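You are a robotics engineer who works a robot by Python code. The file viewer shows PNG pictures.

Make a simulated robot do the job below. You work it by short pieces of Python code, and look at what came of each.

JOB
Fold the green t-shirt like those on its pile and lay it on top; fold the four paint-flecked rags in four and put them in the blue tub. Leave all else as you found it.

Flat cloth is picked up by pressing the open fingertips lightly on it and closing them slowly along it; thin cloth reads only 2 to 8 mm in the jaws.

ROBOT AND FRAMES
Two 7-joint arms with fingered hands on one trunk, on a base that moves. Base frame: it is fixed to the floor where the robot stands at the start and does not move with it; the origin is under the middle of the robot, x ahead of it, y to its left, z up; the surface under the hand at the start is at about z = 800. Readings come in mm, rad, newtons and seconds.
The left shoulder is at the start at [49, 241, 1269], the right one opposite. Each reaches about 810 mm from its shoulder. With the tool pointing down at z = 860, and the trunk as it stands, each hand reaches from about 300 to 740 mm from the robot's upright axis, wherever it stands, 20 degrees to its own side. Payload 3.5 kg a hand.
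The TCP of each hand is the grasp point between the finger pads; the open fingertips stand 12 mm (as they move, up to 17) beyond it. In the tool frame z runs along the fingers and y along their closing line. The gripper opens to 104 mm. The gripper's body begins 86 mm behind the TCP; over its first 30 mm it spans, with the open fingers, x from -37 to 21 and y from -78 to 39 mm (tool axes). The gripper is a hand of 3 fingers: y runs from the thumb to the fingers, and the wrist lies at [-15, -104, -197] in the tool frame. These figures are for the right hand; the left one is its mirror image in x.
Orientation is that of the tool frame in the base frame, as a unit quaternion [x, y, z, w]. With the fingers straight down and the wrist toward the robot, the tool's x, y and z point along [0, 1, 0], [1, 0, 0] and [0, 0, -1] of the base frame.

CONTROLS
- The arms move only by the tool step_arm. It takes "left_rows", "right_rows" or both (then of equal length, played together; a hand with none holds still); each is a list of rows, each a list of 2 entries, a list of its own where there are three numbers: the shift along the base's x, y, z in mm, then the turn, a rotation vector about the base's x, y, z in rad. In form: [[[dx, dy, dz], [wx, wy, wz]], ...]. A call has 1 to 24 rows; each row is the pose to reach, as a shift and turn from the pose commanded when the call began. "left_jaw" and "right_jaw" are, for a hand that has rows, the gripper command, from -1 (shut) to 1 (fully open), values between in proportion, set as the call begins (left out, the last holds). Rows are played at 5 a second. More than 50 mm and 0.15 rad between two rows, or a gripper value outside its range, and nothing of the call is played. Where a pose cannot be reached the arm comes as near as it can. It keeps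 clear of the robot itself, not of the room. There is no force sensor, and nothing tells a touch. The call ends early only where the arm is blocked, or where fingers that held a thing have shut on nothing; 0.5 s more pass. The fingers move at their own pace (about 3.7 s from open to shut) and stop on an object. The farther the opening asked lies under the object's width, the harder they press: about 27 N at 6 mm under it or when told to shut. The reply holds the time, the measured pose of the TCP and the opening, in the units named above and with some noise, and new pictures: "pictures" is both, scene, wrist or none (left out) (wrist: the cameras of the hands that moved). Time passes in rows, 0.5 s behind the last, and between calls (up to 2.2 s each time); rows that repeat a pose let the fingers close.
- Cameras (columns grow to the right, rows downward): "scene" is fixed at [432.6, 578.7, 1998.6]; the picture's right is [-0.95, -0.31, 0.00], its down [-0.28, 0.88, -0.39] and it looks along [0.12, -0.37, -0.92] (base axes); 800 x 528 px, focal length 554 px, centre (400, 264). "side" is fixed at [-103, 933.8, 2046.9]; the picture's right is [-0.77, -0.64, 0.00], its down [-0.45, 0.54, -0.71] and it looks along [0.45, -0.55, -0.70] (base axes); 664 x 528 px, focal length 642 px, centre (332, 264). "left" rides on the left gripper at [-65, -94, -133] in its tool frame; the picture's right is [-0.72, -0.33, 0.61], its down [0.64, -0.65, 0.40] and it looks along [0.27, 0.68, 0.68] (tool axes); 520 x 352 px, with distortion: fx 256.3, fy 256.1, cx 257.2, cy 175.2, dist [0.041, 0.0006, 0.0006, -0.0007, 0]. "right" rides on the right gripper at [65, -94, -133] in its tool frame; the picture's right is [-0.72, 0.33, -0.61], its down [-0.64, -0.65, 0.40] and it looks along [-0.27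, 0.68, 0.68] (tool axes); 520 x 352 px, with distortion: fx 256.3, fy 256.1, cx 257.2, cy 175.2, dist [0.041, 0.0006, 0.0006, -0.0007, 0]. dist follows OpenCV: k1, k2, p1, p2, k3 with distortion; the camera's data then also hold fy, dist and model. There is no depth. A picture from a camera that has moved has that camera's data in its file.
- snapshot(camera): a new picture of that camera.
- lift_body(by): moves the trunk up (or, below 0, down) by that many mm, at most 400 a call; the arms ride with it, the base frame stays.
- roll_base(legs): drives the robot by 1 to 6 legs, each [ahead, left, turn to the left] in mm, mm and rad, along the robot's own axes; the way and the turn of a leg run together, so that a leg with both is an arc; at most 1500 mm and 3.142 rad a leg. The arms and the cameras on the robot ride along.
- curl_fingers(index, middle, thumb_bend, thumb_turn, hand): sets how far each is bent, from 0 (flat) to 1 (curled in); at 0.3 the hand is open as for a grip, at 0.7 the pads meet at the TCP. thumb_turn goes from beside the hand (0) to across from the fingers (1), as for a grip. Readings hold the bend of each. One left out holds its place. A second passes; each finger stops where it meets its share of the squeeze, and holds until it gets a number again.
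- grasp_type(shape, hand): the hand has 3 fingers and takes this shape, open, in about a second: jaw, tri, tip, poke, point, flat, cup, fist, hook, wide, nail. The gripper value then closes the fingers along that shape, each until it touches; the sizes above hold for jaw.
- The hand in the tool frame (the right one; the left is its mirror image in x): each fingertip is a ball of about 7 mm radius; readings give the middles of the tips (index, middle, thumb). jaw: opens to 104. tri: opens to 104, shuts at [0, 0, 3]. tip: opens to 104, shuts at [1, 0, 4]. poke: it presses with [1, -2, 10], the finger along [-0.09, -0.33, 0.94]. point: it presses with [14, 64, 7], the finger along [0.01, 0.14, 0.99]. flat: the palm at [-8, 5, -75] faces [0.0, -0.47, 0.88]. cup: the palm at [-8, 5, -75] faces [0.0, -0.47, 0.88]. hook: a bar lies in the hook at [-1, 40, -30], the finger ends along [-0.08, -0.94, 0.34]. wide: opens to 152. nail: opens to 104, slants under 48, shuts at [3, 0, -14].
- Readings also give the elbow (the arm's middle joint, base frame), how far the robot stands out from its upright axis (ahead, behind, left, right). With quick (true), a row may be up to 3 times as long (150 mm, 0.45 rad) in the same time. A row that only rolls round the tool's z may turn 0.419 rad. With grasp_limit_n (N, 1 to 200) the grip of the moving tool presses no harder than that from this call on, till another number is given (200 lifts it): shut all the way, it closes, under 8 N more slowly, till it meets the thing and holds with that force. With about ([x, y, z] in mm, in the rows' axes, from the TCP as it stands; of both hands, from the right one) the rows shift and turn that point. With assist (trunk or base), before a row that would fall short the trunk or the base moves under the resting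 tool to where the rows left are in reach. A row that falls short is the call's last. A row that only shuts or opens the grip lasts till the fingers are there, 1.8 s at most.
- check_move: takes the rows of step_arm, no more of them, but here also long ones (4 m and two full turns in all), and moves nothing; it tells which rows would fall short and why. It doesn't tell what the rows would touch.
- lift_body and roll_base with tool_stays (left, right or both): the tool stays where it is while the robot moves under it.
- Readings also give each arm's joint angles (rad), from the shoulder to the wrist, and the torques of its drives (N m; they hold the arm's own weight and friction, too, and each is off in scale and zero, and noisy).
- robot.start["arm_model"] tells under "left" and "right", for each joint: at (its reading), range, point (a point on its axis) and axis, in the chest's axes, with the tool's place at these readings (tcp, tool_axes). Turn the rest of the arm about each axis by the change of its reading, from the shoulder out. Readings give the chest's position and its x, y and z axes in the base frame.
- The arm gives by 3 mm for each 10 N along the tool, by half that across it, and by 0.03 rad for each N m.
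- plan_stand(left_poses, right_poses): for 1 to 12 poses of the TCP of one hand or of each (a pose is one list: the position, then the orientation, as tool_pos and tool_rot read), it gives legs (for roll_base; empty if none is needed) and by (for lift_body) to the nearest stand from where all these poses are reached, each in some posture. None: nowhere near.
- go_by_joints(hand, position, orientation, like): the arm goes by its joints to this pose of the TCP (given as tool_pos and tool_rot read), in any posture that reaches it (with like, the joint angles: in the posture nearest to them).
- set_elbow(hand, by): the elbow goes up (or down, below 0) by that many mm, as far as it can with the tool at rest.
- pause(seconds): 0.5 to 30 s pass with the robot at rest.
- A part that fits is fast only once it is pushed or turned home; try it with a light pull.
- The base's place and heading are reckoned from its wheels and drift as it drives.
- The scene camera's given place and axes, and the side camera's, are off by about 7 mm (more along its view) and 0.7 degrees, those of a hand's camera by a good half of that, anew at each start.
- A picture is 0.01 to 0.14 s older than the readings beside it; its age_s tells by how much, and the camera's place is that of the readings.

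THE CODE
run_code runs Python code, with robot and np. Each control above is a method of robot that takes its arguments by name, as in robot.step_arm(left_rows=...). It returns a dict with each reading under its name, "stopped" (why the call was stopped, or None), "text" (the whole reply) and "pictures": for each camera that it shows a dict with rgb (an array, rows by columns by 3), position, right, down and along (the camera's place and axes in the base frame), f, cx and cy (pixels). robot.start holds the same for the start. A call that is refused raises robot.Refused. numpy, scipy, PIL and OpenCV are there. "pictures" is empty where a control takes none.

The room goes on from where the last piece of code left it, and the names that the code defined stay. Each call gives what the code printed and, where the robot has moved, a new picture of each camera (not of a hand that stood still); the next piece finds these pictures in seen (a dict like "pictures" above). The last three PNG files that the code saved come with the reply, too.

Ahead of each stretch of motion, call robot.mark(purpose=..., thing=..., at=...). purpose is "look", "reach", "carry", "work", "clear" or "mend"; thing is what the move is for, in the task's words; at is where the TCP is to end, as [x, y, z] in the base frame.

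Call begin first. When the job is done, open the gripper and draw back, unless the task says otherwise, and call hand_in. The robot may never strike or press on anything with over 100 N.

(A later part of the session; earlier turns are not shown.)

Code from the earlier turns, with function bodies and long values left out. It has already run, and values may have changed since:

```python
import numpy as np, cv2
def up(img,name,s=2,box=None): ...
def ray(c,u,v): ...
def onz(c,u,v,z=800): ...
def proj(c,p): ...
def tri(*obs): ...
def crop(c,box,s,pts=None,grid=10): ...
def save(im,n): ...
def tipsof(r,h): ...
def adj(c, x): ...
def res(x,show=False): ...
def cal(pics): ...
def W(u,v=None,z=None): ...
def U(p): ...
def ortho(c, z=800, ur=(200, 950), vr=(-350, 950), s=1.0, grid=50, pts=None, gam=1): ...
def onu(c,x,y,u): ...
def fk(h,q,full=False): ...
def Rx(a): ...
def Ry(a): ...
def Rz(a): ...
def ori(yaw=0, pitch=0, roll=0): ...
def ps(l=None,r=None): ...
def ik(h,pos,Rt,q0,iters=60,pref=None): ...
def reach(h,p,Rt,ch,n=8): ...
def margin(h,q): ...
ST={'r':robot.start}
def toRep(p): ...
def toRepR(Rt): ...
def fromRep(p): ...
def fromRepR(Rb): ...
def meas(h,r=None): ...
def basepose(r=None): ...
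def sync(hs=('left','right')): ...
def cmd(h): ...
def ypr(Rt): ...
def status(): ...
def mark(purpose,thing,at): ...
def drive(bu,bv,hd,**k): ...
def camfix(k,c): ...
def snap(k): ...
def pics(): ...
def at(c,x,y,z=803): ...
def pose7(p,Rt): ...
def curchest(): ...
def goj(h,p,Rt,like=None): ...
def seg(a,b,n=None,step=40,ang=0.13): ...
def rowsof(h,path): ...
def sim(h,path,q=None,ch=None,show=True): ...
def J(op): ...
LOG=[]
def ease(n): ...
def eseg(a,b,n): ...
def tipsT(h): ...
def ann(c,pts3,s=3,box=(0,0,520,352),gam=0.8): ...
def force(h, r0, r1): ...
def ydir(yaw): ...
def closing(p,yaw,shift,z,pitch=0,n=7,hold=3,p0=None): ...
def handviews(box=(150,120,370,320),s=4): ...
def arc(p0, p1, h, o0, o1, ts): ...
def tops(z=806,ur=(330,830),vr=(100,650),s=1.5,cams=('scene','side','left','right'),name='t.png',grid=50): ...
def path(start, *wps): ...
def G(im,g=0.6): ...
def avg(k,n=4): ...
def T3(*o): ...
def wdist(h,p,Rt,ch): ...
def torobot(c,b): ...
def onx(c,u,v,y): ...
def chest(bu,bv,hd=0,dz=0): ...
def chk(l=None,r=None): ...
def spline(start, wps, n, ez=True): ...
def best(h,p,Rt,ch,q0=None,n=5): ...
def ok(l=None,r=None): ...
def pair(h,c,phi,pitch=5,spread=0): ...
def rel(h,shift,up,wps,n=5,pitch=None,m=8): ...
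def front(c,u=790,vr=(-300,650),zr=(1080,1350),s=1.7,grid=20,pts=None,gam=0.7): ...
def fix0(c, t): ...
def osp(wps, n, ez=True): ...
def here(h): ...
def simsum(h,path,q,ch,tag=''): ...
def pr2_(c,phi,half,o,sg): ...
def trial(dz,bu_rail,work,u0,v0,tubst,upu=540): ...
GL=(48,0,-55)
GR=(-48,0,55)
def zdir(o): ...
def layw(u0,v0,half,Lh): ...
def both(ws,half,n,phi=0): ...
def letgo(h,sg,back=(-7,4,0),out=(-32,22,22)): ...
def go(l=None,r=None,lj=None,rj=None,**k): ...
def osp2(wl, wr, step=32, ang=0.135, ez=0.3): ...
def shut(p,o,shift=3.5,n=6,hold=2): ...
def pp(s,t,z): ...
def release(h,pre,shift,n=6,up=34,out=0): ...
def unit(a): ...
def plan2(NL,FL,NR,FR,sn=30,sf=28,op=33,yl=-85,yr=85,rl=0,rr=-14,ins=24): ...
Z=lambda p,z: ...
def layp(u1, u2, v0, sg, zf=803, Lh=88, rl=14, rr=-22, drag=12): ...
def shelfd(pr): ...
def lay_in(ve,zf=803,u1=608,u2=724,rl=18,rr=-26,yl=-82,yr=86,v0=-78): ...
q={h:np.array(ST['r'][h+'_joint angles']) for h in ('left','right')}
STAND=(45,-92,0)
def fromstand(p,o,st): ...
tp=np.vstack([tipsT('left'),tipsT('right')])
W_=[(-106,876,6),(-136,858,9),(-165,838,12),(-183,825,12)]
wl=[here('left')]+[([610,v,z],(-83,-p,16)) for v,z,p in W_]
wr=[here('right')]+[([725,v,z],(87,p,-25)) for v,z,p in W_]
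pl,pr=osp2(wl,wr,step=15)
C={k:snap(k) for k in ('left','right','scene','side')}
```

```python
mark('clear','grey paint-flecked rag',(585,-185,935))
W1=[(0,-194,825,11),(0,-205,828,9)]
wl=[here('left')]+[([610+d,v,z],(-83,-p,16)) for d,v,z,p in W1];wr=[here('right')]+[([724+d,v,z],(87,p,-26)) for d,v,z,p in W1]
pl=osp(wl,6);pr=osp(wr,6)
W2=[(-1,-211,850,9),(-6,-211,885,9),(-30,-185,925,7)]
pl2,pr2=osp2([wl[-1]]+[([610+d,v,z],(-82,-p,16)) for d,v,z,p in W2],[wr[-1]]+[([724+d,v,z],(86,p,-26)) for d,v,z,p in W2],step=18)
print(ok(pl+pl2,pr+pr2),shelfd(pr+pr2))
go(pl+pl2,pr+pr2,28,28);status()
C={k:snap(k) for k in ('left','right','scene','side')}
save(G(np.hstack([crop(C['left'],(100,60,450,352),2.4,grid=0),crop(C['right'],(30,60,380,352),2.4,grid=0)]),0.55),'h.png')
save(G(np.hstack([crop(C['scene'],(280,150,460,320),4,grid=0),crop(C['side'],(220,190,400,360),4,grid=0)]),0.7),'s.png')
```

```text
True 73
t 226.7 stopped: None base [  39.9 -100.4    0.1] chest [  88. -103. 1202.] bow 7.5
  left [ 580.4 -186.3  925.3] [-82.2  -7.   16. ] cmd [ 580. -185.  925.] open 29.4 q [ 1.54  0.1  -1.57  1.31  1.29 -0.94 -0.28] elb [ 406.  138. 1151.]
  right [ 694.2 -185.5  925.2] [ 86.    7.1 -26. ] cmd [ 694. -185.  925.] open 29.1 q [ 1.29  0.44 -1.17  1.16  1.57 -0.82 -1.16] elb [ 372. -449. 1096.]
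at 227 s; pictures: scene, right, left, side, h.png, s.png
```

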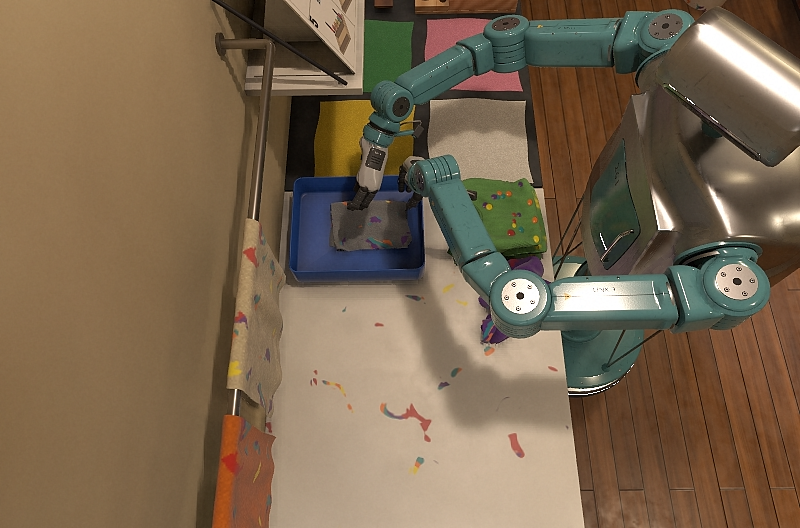

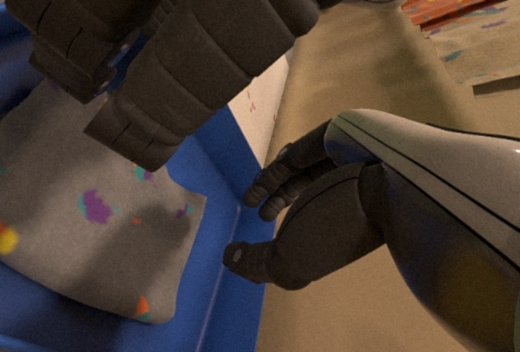

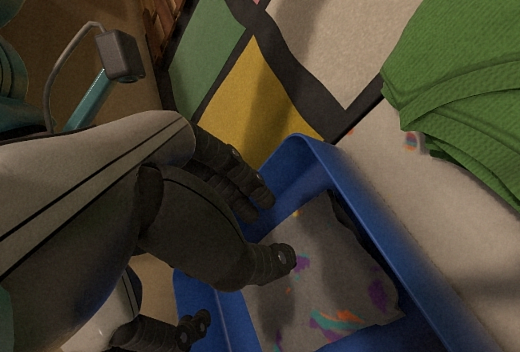

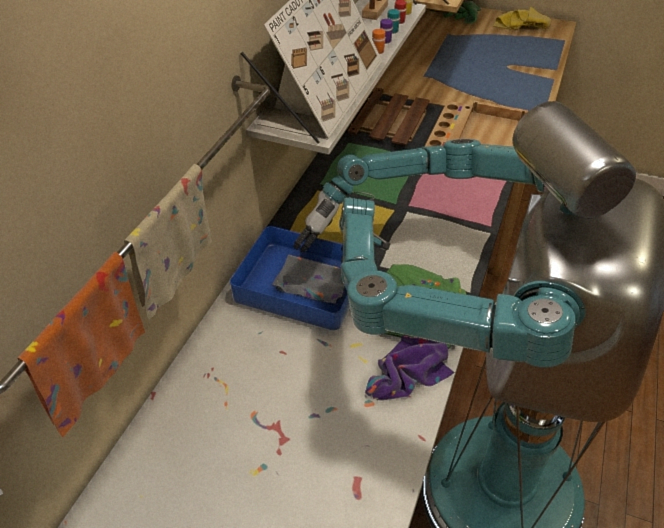

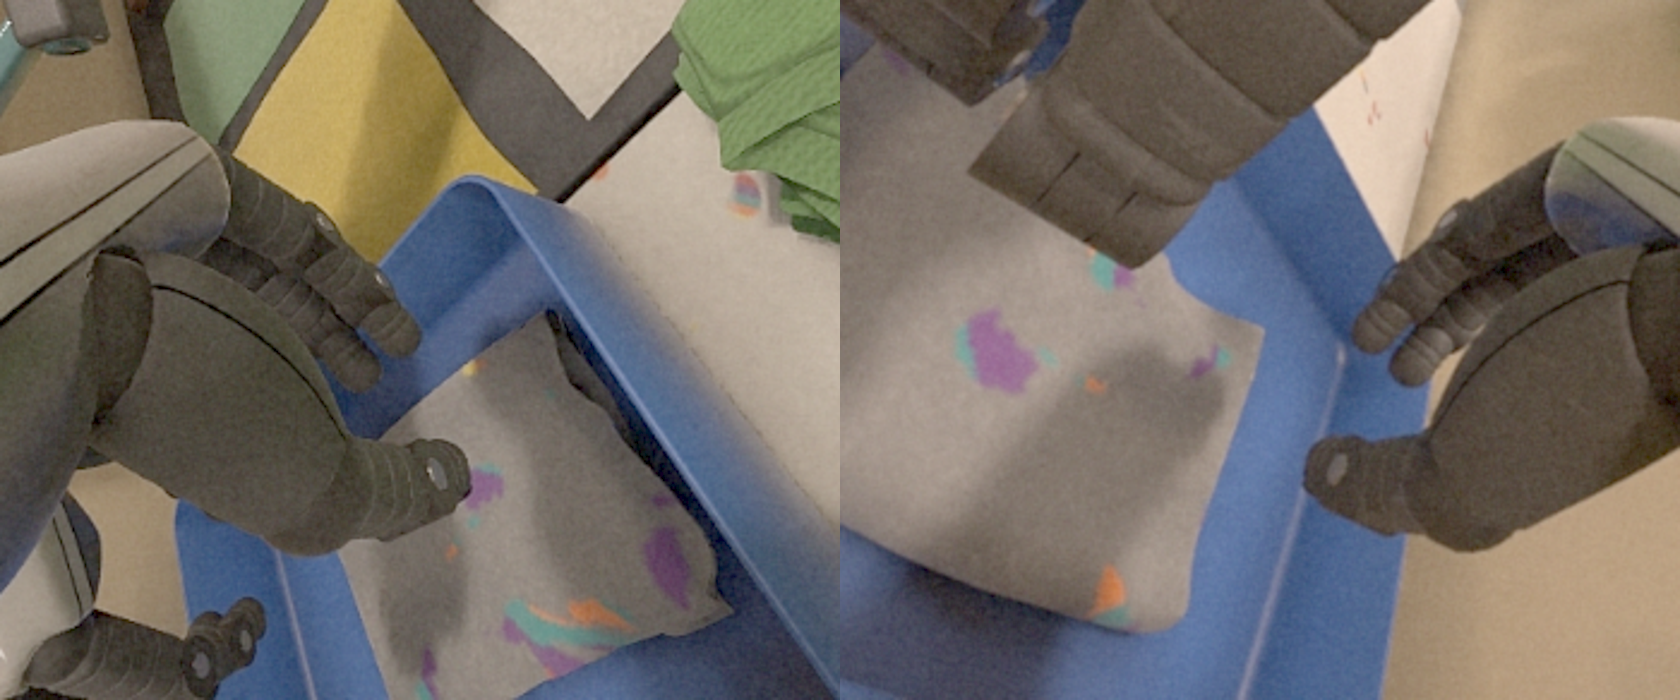

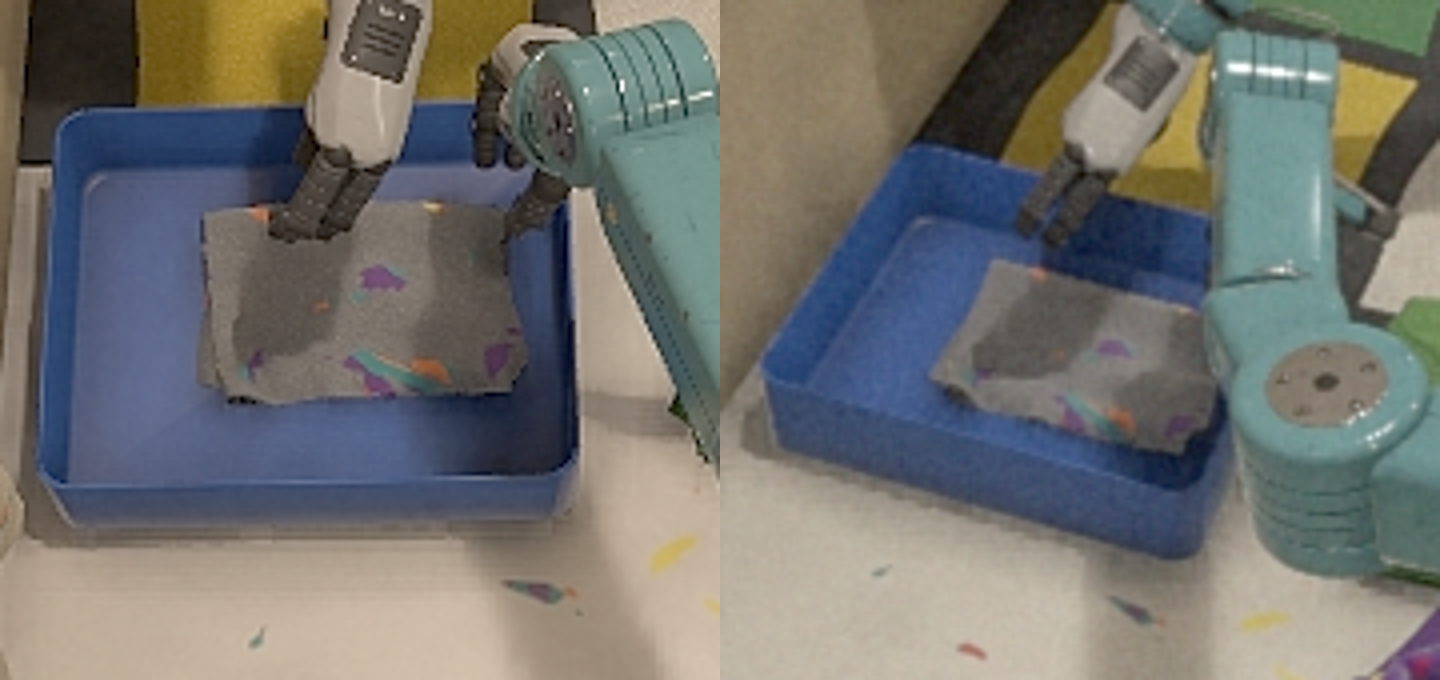

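```python
S=avg('scene',4);Sd=avg('side',4);L=C['left'];R_=C['right']
print('nose far',T3((S,331,203),(Sd,288.5,255),(R_,173,321)))
print('nose near',T3((S,406.5,201),(L,328,190)))
print('edge far',T3((S,336,250),(R_,207,196)),'edge near',T3((S,408,247.5),(L,405,315)))
print('purple spot',T3((S,375,219),(Sd,318,277),(R_,96,207)))
save(np.hstack([ortho(S,868,(520,880),(-300,10),2,20,gam=0.7),ortho(S,815,(520,880),(-300,10),2,20,gam=0.7)]),'t.png')
save(np.vstack([front(S,790,(0,650),(1080,1350),2),front(Sd,790,(0,650),(1080,1350),2)]),'f.png')
```

```text
nose far (array([ 764.3, -223.9,  826.9]), [1.6, 3.9, 5.3])
nose near (array([ 582.9, -233.1,  811.9]), [1.9, 1.9])
edge far (array([746.6, -99.8, 826.9]), [0.5, 0.5]) edge near (array([ 580.7, -110.2,  816.9]), [0.5, 0.5])
purple spot (array([ 658.9, -185.6,  813.3]), [0.7, 0.8, 0.8])
at 227 s; pictures: t.png, f.png
```

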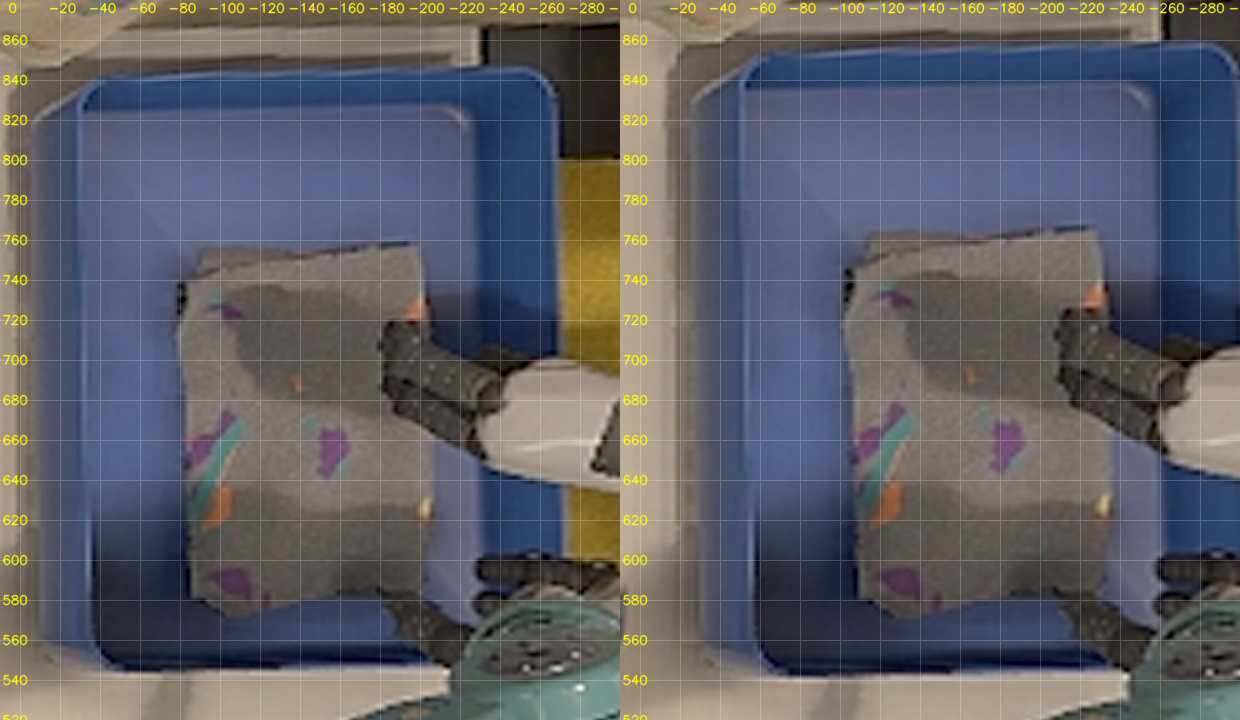

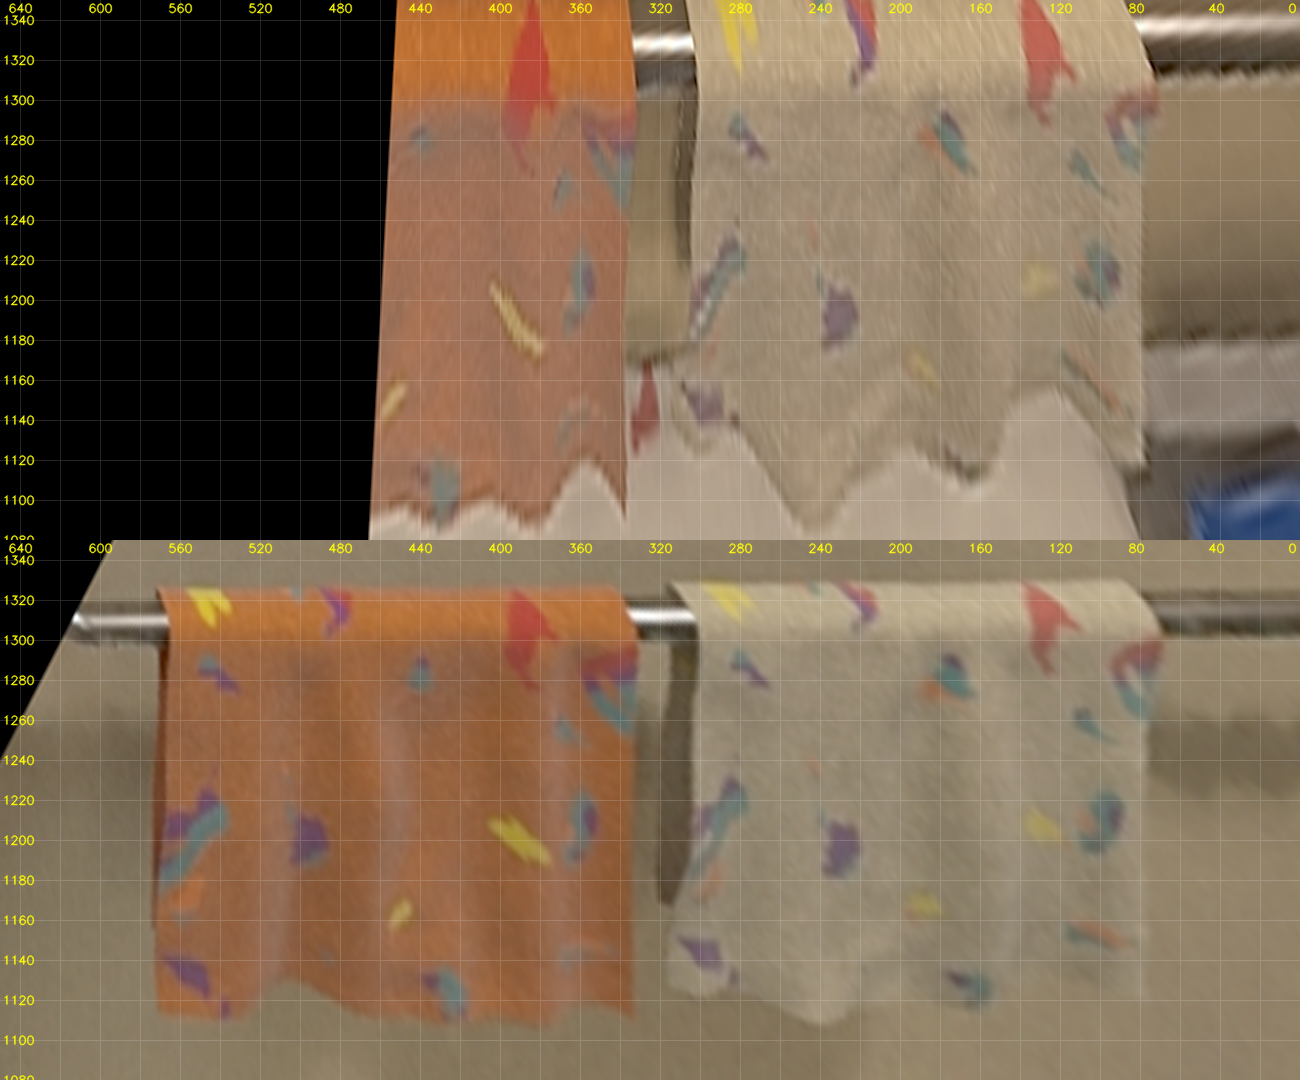

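```python
print(GL,GR)
for o in (GL,GR): print(ori(*o).round(2).T)
rows=[]
for x in LOG:
    try:
        t=x['time']
    except: t=None
    rows.append(x)
print(list(LOG[-1].keys()))
for x in LOG:
    if 110<x['time']<153:
        print(round(x['time'],1),[ (U(x[h+'_tool_pos']).round(),round(x[h+'_opening']) if h+'_opening' in x else None,np.round(x[h+'_joint angles'],2)) for h in ('left','right')])
```

```text
(48, 0, -55) (-48, 0, 55)
[[-0.43  0.38 -0.82]
 [ 0.67  0.74  0.  ]
 [ 0.61 -0.55 -0.57]]
[[ 0.43  0.38  0.82]
 [ 0.67 -0.74  0.  ]
 [ 0.61  0.55 -0.57]]
['stopped', 'text', 'time', 'left_tool_pos', 'left_tool_rot', 'left_opening', 'left_shape', 'left_bend', 'left_fingertips', 'left_joint angles', 'left_joint torques', 'left_elbow', 'right_tool_pos', 'right_tool_rot', 'right_opening', 'right_shape', 'right_bend', 'right_fingertips', 'right_joint angles', 'right_joint torques', 'right_elbow', "left joints allow a turn about the tool's z of", "right joints allow a turn about the tool's z of", 'trunk travel left (down, up)', 'robot x, y, heading', 'stands out', 'chest position', 'chest axes', 'pictures']
111.6 [(array([438.,  45., 930.]), 43, array([ 1.22,  1.3 , -1.28,  2.12,  1.15, -0.87,  0.38])), (array([ 398., -334.,  930.]), 44, array([ 1.28,  0.73, -1.26,  1.79,  1.25, -0.96,  0.05]))]
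118.0 [(array([ 724.,   27., 1168.]), 40, array([ 1.54,  0.5 , -1.1 ,  1.56,  0.52, -1.3 ,  2.12])), (array([ 711., -199., 1174.]), 41, array([ 1.5 ,  0.43, -1.02,  1.58,  0.47, -1.38,  2.1 ]))]
120.8 [(array([ 794.,    5., 1127.]), 40, array([ 1.53,  0.3 , -1.12,  1.12,  0.46, -1.05,  2.04])), (array([ 793., -198., 1137.]), 41, array([ 1.52,  0.26, -1.05,  1.11,  0.44, -1.07,  1.98]))]
125.0 [(array([ 794.,    5., 1127.]), 0, array([ 1.53,  0.3 , -1.12,  1.12,  0.46, -1.05,  2.04])), (array([ 793., -198., 1137.]), 0, array([ 1.52,  0.26, -1.05,  1.11,  0.44, -1.07,  1.98]))]
126.1 [(array([ 752.,    5., 1150.]), 0, array([ 1.54,  0.41, -1.12,  1.39,  0.5 , -1.19,  2.08])), (array([ 752., -197., 1157.]), 0, array([ 1.51,  0.37, -1.05,  1.37,  0.48, -1.2 ,  2.02]))]
129.1 [(array([ 542.,    7., 1241.]), 0, array([ 1.66,  0.63, -0.88,  2.12,  0.94, -1.77,  2.26])), (array([ 542., -198., 1240.]), 0, array([ 1.62,  0.6 , -0.85,  2.11,  0.92, -1.79,  2.23]))]
141.0 [(array([645., 346., 947.]), 0, array([ 1.4 ,  0.47, -1.38,  1.54,  0.77, -1.18,  2.05])), (array([645., 142., 946.]), 0, array([ 1.23,  0.63, -1.13,  1.59,  0.79, -1.18,  1.79]))]
144.5 [(array([495., 327., 824.]), 0, array([ 1.12,  0.52, -1.47,  1.86,  0.64, -1.32,  2.46])), (array([499., 121., 824.]), 0, array([ 0.92,  0.86, -1.2 ,  1.92,  0.74, -1.17,  2.08]))]
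149.7 [(array([476., 319., 898.]), 32, array([ 1.52,  0.56, -1.71,  1.99,  0.84, -1.03,  1.03])), (array([575., 123., 903.]), 32, array([ 1.32,  0.75, -1.33,  1.62,  1.24, -0.95,  0.05]))]
151.6 [(array([487., 286., 891.]), 32, array([ 1.59,  0.48, -1.8 ,  1.74,  1.35, -0.67,  0.12])), (array([622., 161., 890.]), 32, array([ 1.32,  0.51, -1.26,  1.18,  1.59, -0.99, -0.85]))]
at 227 s; pictures: none, as the robot has not moved
```

```python
mark('reach','orange paint-flecked rag',(785,562,1132))
r=drive(20,455,0);status()
preL=np.array([712,582,1166.]);preR=np.array([698,335,1174.])
pL=cmd('left')[0];pR=cmd('right')[0]
wl=[here('left'),([575,pL[1]+110,990],(-40,0,0)),([630,575,1090],(10,0,-28)),(preL,GL)]
wr=[here('right'),([650,pR[1]-20,990],(42,0,-2)),([650,335,1095],(-8,0,28)),(preR,GR)]
pl,pr=osp2(wl,wr,step=36,ez=0.15)
print(len(pl),ok(pl,pr));simsum('left',pl,None,curchest());simsum('right',pr,None,curchest())
print([round(np.linalg.norm((a[0]+a[1]@np.array([-65,-94,-133]))-(b[0]+b[1]@np.array([65,-94,-133])))) for a,b in zip(pl,pr)])
```

```text
t 230.1 stopped: None base [ 25.2 446.8  -0.2] chest [  72.  450. 1202.] bow 7.5
  left [564.1 363.1 925.2] [-82.7  -7.   16. ] cmd [564.1 363.1 925.2] open 29.4 q [ 1.54  0.1  -1.57  1.31  1.29 -0.94 -0.28] elb [ 394.  688. 1150.]
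  right [678.  363.3 924.9] [ 85.6   7.  -26.1] cmd [678.  363.3 924.9] open 29.1 q [ 1.29  0.44 -1.17  1.16  1.56 -0.81 -1.16] elb [ 354.  101. 1095.]
21 True
 left err 0 margin 0.56 at 0 / 21 [ 1.55  0.16 -1.56  1.38  1.26 -0.95 -0.15] end [ 1.59  0.59 -1.19  1.67  0.57 -1.3   2.21] elbow zmin [ 393.  706. 1154.]
 right err 0 margin 0.6 at 20 / 21 [ 1.52  0.51 -1.07  1.69  0.51 -1.41  2.16] end [ 1.52  0.51 -1.07  1.69  0.51 -1.41  2.16] elbow zmin [ 355.   97. 1105.]
[187, 181, 176, 172, 169, 168, 168, 171, 177, 186, 197, 207, 216, 221, 222, 223, 223, 221, 217, 212, 204]
at 230 s; pictures: scene, right, left, side
```

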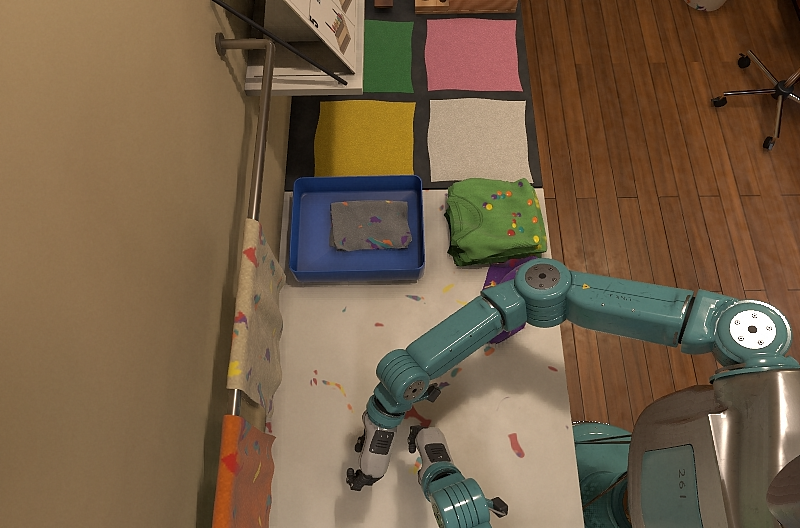

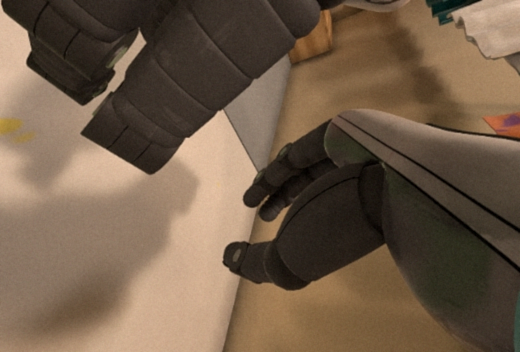

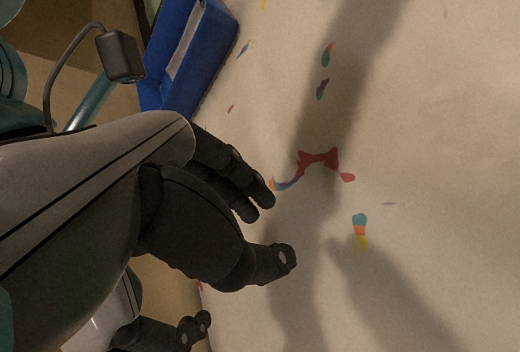

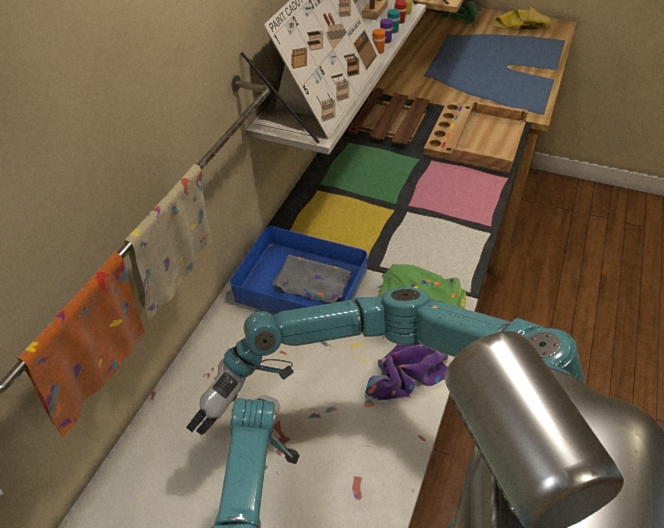

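```python
go(pl,pr,40,40);status()
C={k:avg(k,2) for k in ('left','right','scene','side')}
tp=np.vstack([tipsT('left'),tipsT('right')]);print(tp.round())
Pw=np.array([W(*p) for p in tp]);cw=np.array([W(772,333,1120),W(785,572,1118),W(797,313,1120)])
save(G(np.hstack([crop(C['left'],(100,60,450,352),2.4,pts=proj(C['left'],cw),grid=20),crop(C['right'],(70,60,420,352),2.4,pts=proj(C['right'],cw),grid=20)]),0.7),'h.png')
save(G(np.hstack([crop(C['scene'],(220,360,390,528),4,pts=proj(C['scene'],np.vstack([Pw,cw])),grid=10),crop(C['side'],(20,290,200,458),4,pts=proj(C['side'],np.vstack([Pw,cw])),grid=10)]),0.8),'s.png')
```

```text
t 235.3 stopped: None base [ 25.2 447.1  -0.2] chest [  72.  450. 1202.] bow 7.5
  left [ 711.6  582.3 1166.2] [ 47.8   0.  -55.1] cmd [ 712.  582. 1166.] open 39.8 q [ 1.58  0.59 -1.17  1.67  0.56 -1.31  2.2 ] elb [ 360.  835. 1177.]
  right [ 697.7  334.3 1173.4] [-47.9  -0.2  55. ] cmd [ 698.  335. 1174.] open 39.8 q [ 1.5   0.5  -1.04  1.69  0.5  -1.41  2.14] elb [ 363.   84. 1159.]
[[ 735.  597. 1169.]
 [ 727.  604. 1155.]
 [ 695.  560. 1164.]
 [ 720.  320. 1176.]
 [ 714.  313. 1162.]
 [ 681.  357. 1172.]]
at 235 s; pictures: scene, right, left, side, h.png, s.png
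```

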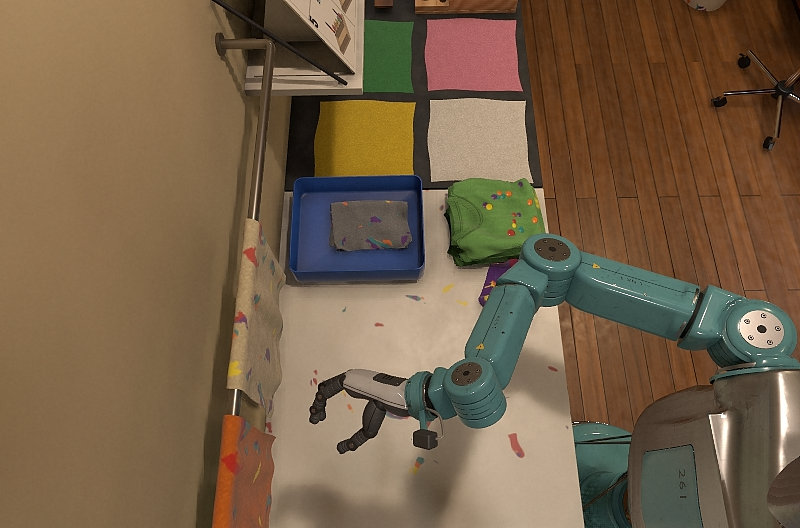

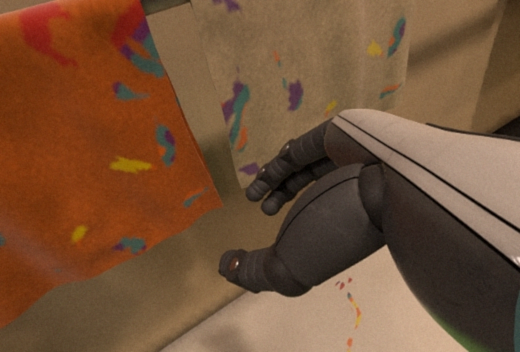

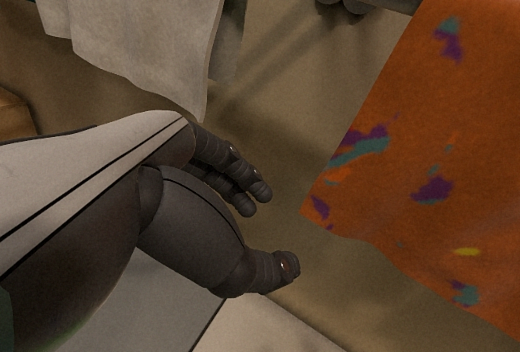

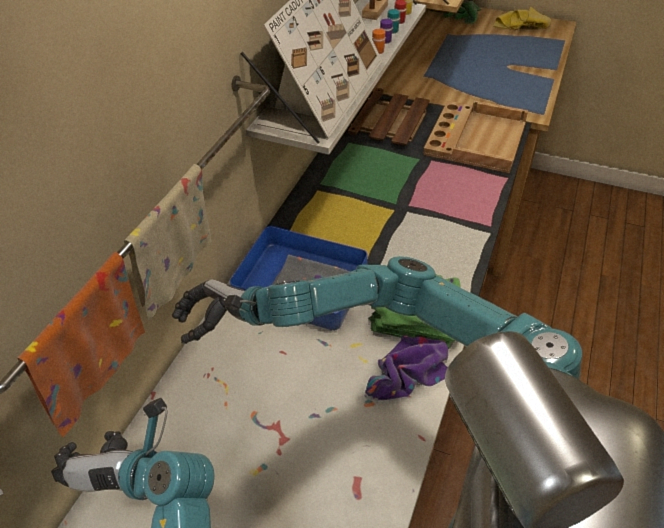

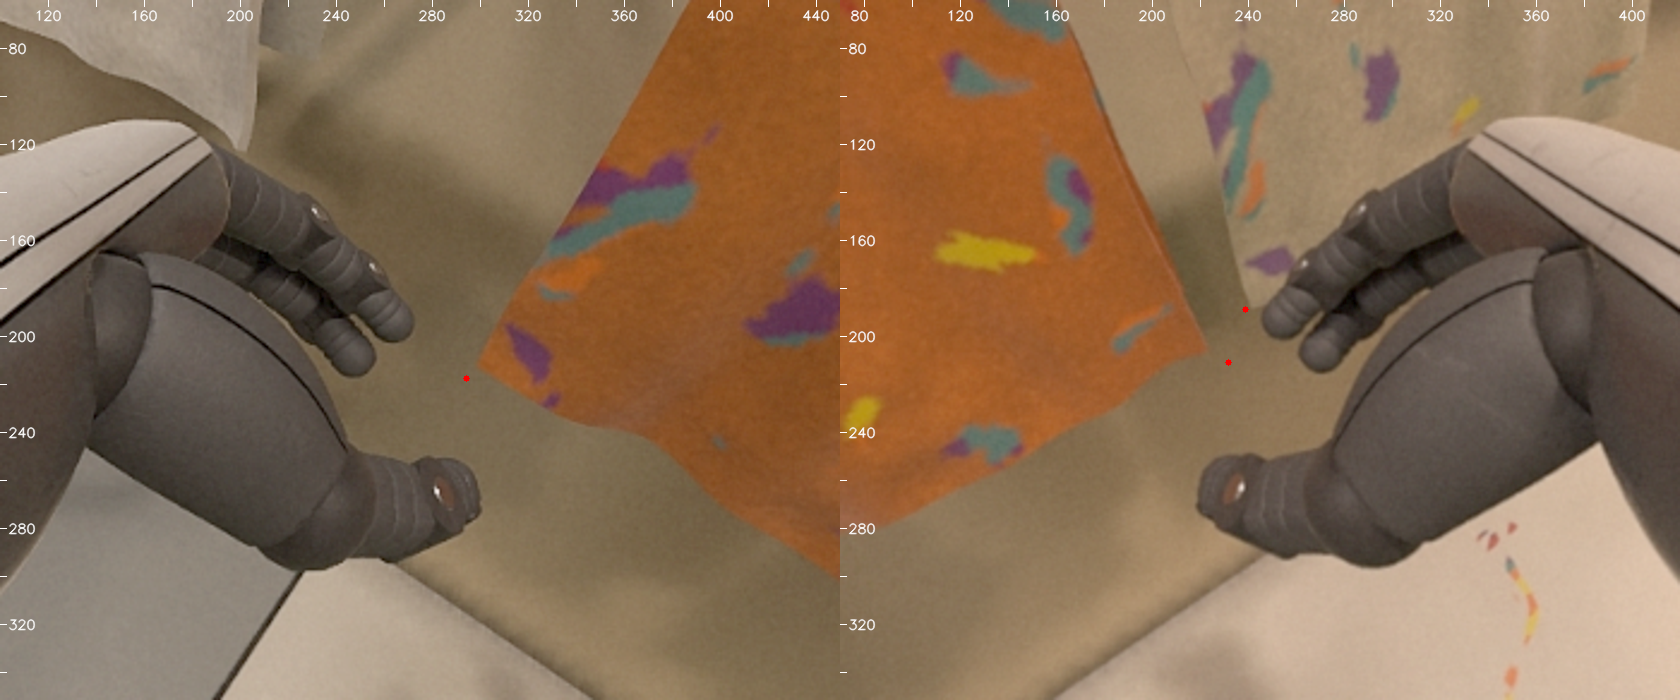

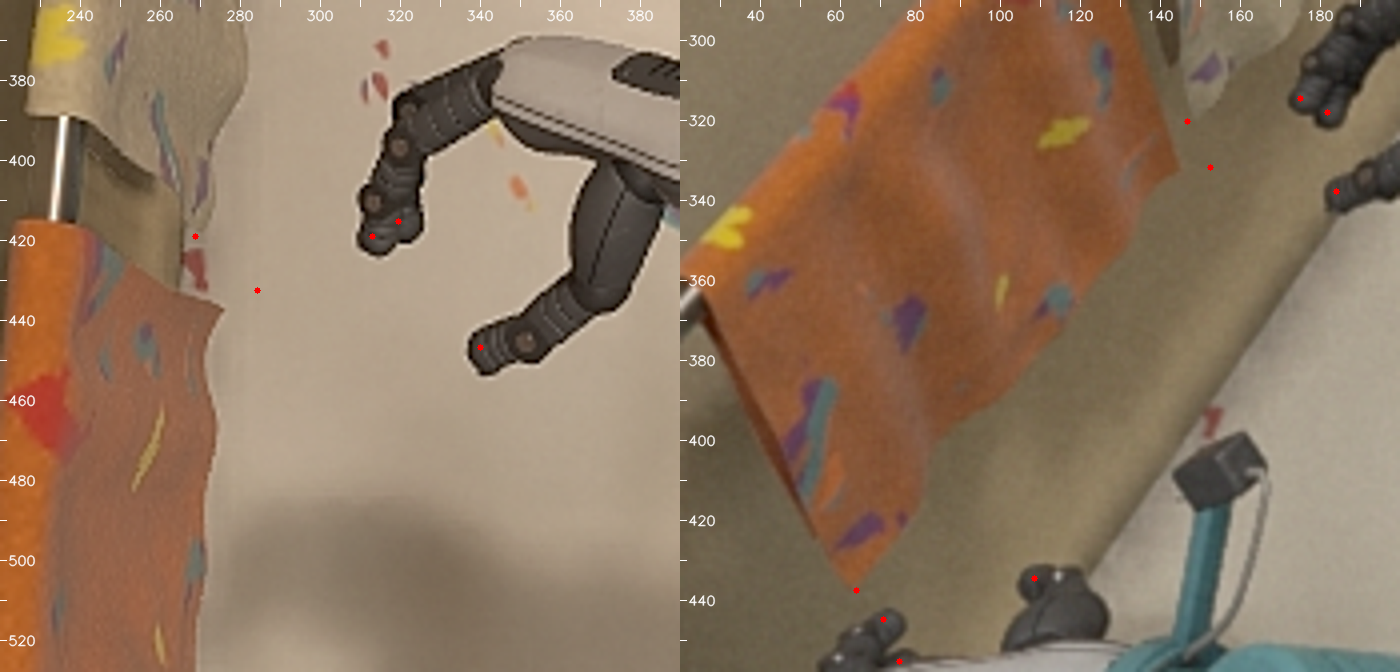

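```python
print('R',T3((C['right'],223.5,206),(C['scene'],276,437),(C['side'],144.5,332)),T3((C['right'],223.5,206),(C['scene'],276,437)))
print('R dash',T3((C['right'],186,203),(C['scene'],268,456),(C['side'],131.5,336.5)))
print('L',T3((C['left'],299,212),(C['side'],64,437)))
print('L purple',T3((C['left'],321,207),(C['side'],66,422.5)))
print('cream L',T3((C['right'],240,187.5),(C['side'],147,319)))
for u in (780,800,820): print('towel corner',u,U(onu(C['left'],202,122,u)).round() if True else 0)
```

```text
R (array([ 784.7,  338.5, 1120. ]), [1.2, 1.0, 0.8]) (array([ 783.9,  338.3, 1120.6]), [1.0, 1.0])
R dash (array([ 788.5,  368.6, 1142. ]), [1.2, 0.8, 1.5])
L (array([ 782.8,  572. , 1126.4]), [2.6, 2.6])
L purple (array([ 784.1,  556.5, 1144.2]), [2.0, 2.0])
cream L (array([ 798. ,  311. , 1120.8]), [0.2, 0.2])
towel corner 780 [ 953.  416. 1172.]
towel corner 800 [ 977.  423. 1159.]
towel corner 820 [1000.  430. 1146.]
at 235 s; pictures: none, as the robot has not moved
```

```python
for u in (770,790,810): print(u,np.round(onu(C['left'],202,122,u)),np.round(onu(C['left'],208,60,u)),np.round(onu(C['left'],222,5,u)))
gL=np.array([784,561,1139.]);gR=np.array([786,349,1135.])
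for y,z in ((55,-45),(48,-75),(41,-110)):
    print((gL+ori(*GL)@np.array([-10,y,z])).round(),(gL+ori(*GL)@np.array([22,y,z])).round())
```

```text
770 [ 770.  681. 1179.] [ 770.  682. 1232.] [ 770.  676. 1269.]
790 [ 790.  695. 1166.] [ 790.  696. 1225.] [ 790.  689. 1266.]
810 [ 810.  709. 1152.] [ 810.  710. 1218.] [ 810.  702. 1264.]
[ 798.  623. 1173.] [ 784.  635. 1147.]
[ 775.  634. 1190.] [ 761.  646. 1164.]
[ 749.  648. 1210.] [ 735.  660. 1184.]
at 235 s; pictures: none, as the robot has not moved
```

```python
def slidein(gL,gR):
    return osp2([here('left'),(gL-42*zdir(GL),GL),(gL-16*zdir(GL),GL),(gL,GL)],[here('right'),(gR-42*zdir(GR),GR),(gR-16*zdir(GR),GR),(gR,GR)],step=13)
pl,pr=slidein(gL,gR);print(len(pl),ok(pl,pr))
go(pl,pr)
A={k:snap(k) for k in ('left','right')}
save(G(np.hstack([crop(A['left'],(130,100,400,330),3,grid=0),crop(A['right'],(120,100,390,330),3,grid=0)]),0.7),'h.png');status()
```

```text
8 True
t 237.4 stopped: None base [ 25.2 447.1  -0.2] chest [  72.  450. 1201.] bow 7.5
  left [ 783.7  560.4 1139.1] [ 47.8  -0.1 -55.1] cmd [ 784.  561. 1139.] open 39.8 q [ 1.58  0.39 -1.22  1.26  0.53 -1.09  2.11] elb [ 384.  778. 1175.]
  right [ 785.6  348.2 1134.7] [-47.8  -0.2  55. ] cmd [ 786.  349. 1135.] open 39.8 q [ 1.51  0.3  -1.09  1.2   0.45 -1.11  2.03] elb [ 382.  140. 1157.]
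at 237 s; pictures: scene, right, left, side, h.png
```

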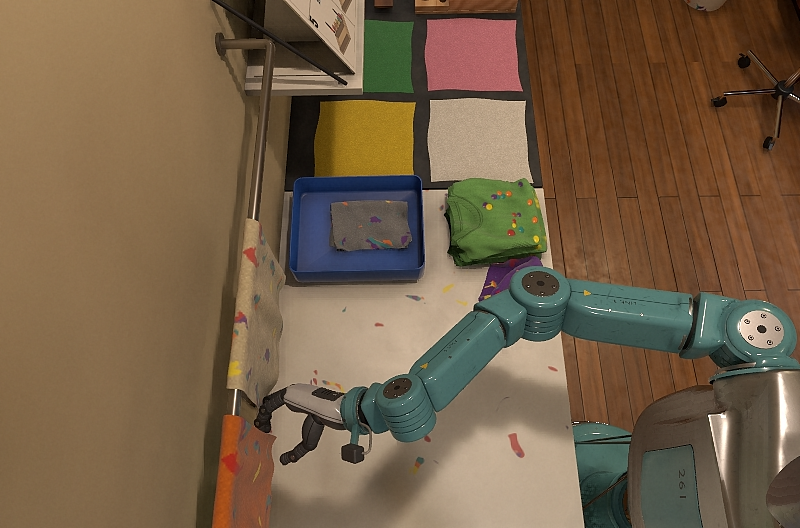

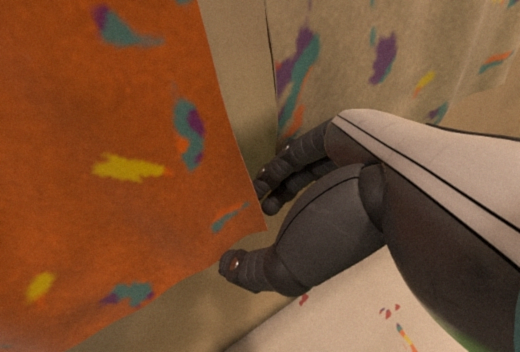

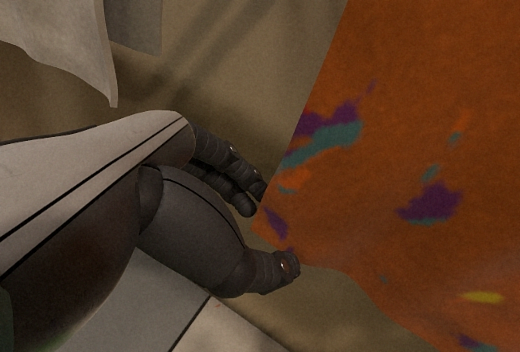

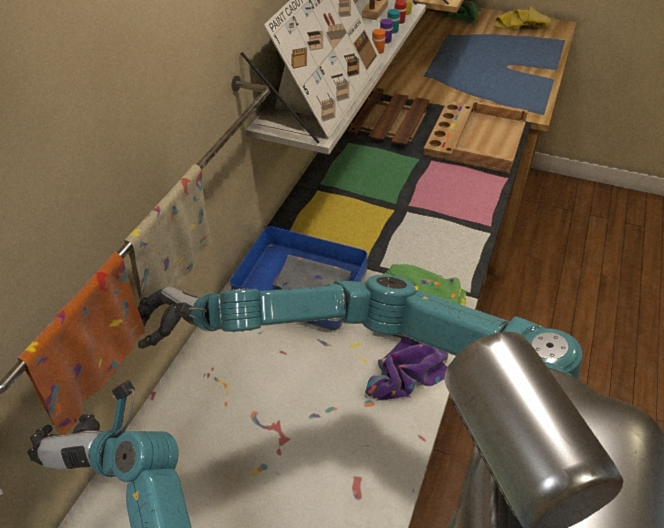

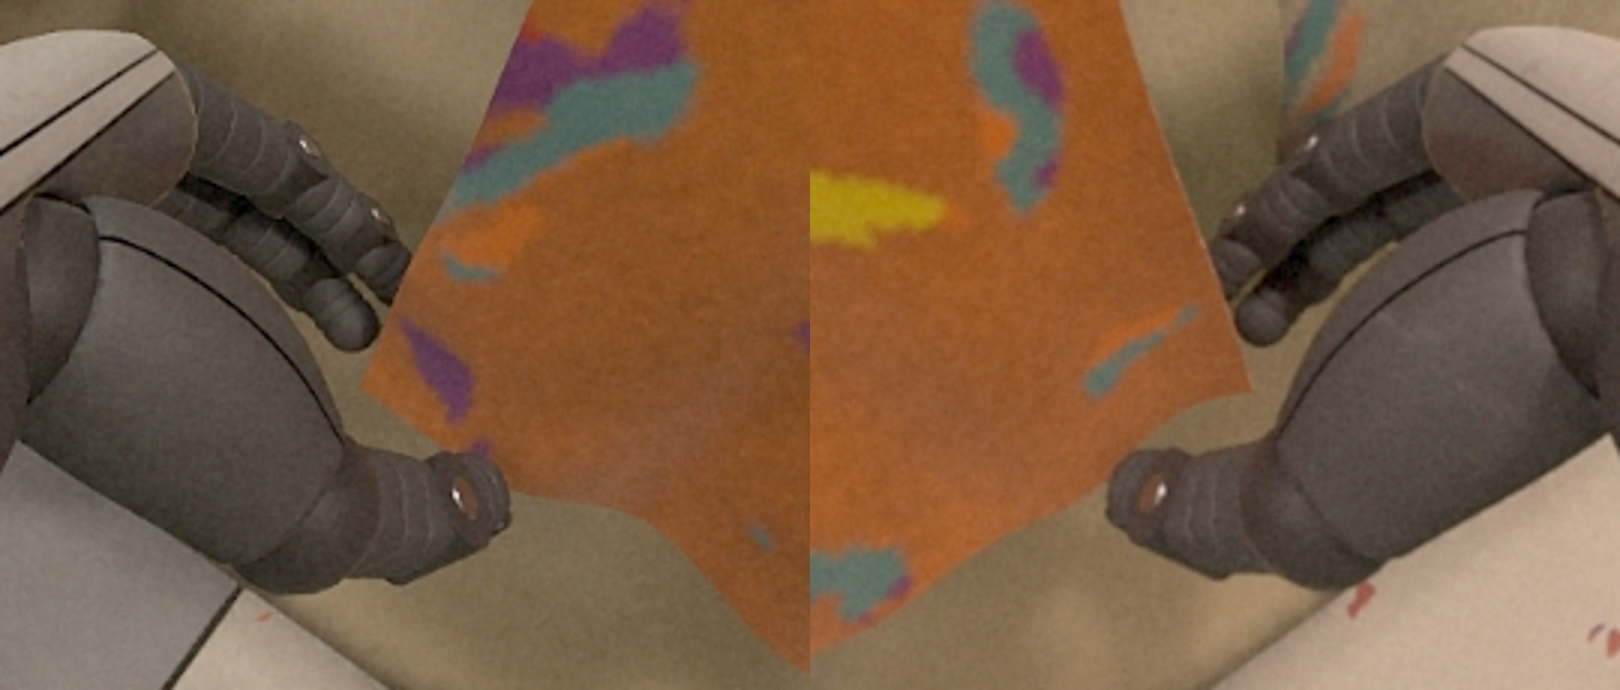

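```python
mark('carry','orange paint-flecked rag',(545,561,1240))
def pulloff(gL,gR):
    vc=(gL[1]+gR[1])/2;hf=(gL[1]-gR[1])/2+2
    a=[([748,vc+hf,1160],GL),([650,vc+hf,1208],(44,-4,-54)),([545,vc+hf,1240],(40,-8,-52))]
    b=[([748,vc-hf,1158],GR),([650,vc-hf,1208],(-44,-4,54)),([545,vc-hf,1240],(-40,-8,52))]
    return osp2([(gL,GL)]+a,[(gR,GR)]+b,step=22)
pl,pr=pulloff(gL,gR);print(len(pl),ok(pl,pr))
go([cmd('left')]*8+pl[:3],[cmd('right')]*8+pr[:3],0,0)
A={k:snap(k) for k in ('left','right')}
save(G(np.hstack([crop(A['left'],(130,100,400,330),3,grid=0),crop(A['right'],(120,100,390,330),3,grid=0)]),0.7),'h.png');status()
```

```text
12 True
t 242.4 stopped: None base [ 25.2 447.1  -0.2] chest [  72.  450. 1202.] bow 7.5
  left [ 736.4  563.4 1166.2] [ 47.8   0.  -55. ] cmd [ 735.9  563.  1166.5] open 0.0 q [ 1.59  0.49 -1.18  1.52  0.54 -1.27  2.16] elb [ 373.  807. 1179.]
  right [ 735.6  345.6 1164.1] [-47.8  -0.2  55. ] cmd [ 735.7  347.  1165. ] open 0.0 q [ 1.52  0.41 -1.07  1.49  0.47 -1.3   2.1 ] elb [ 373.  109. 1161.]
at 243 s; pictures: scene, right, left, side, h.png
```

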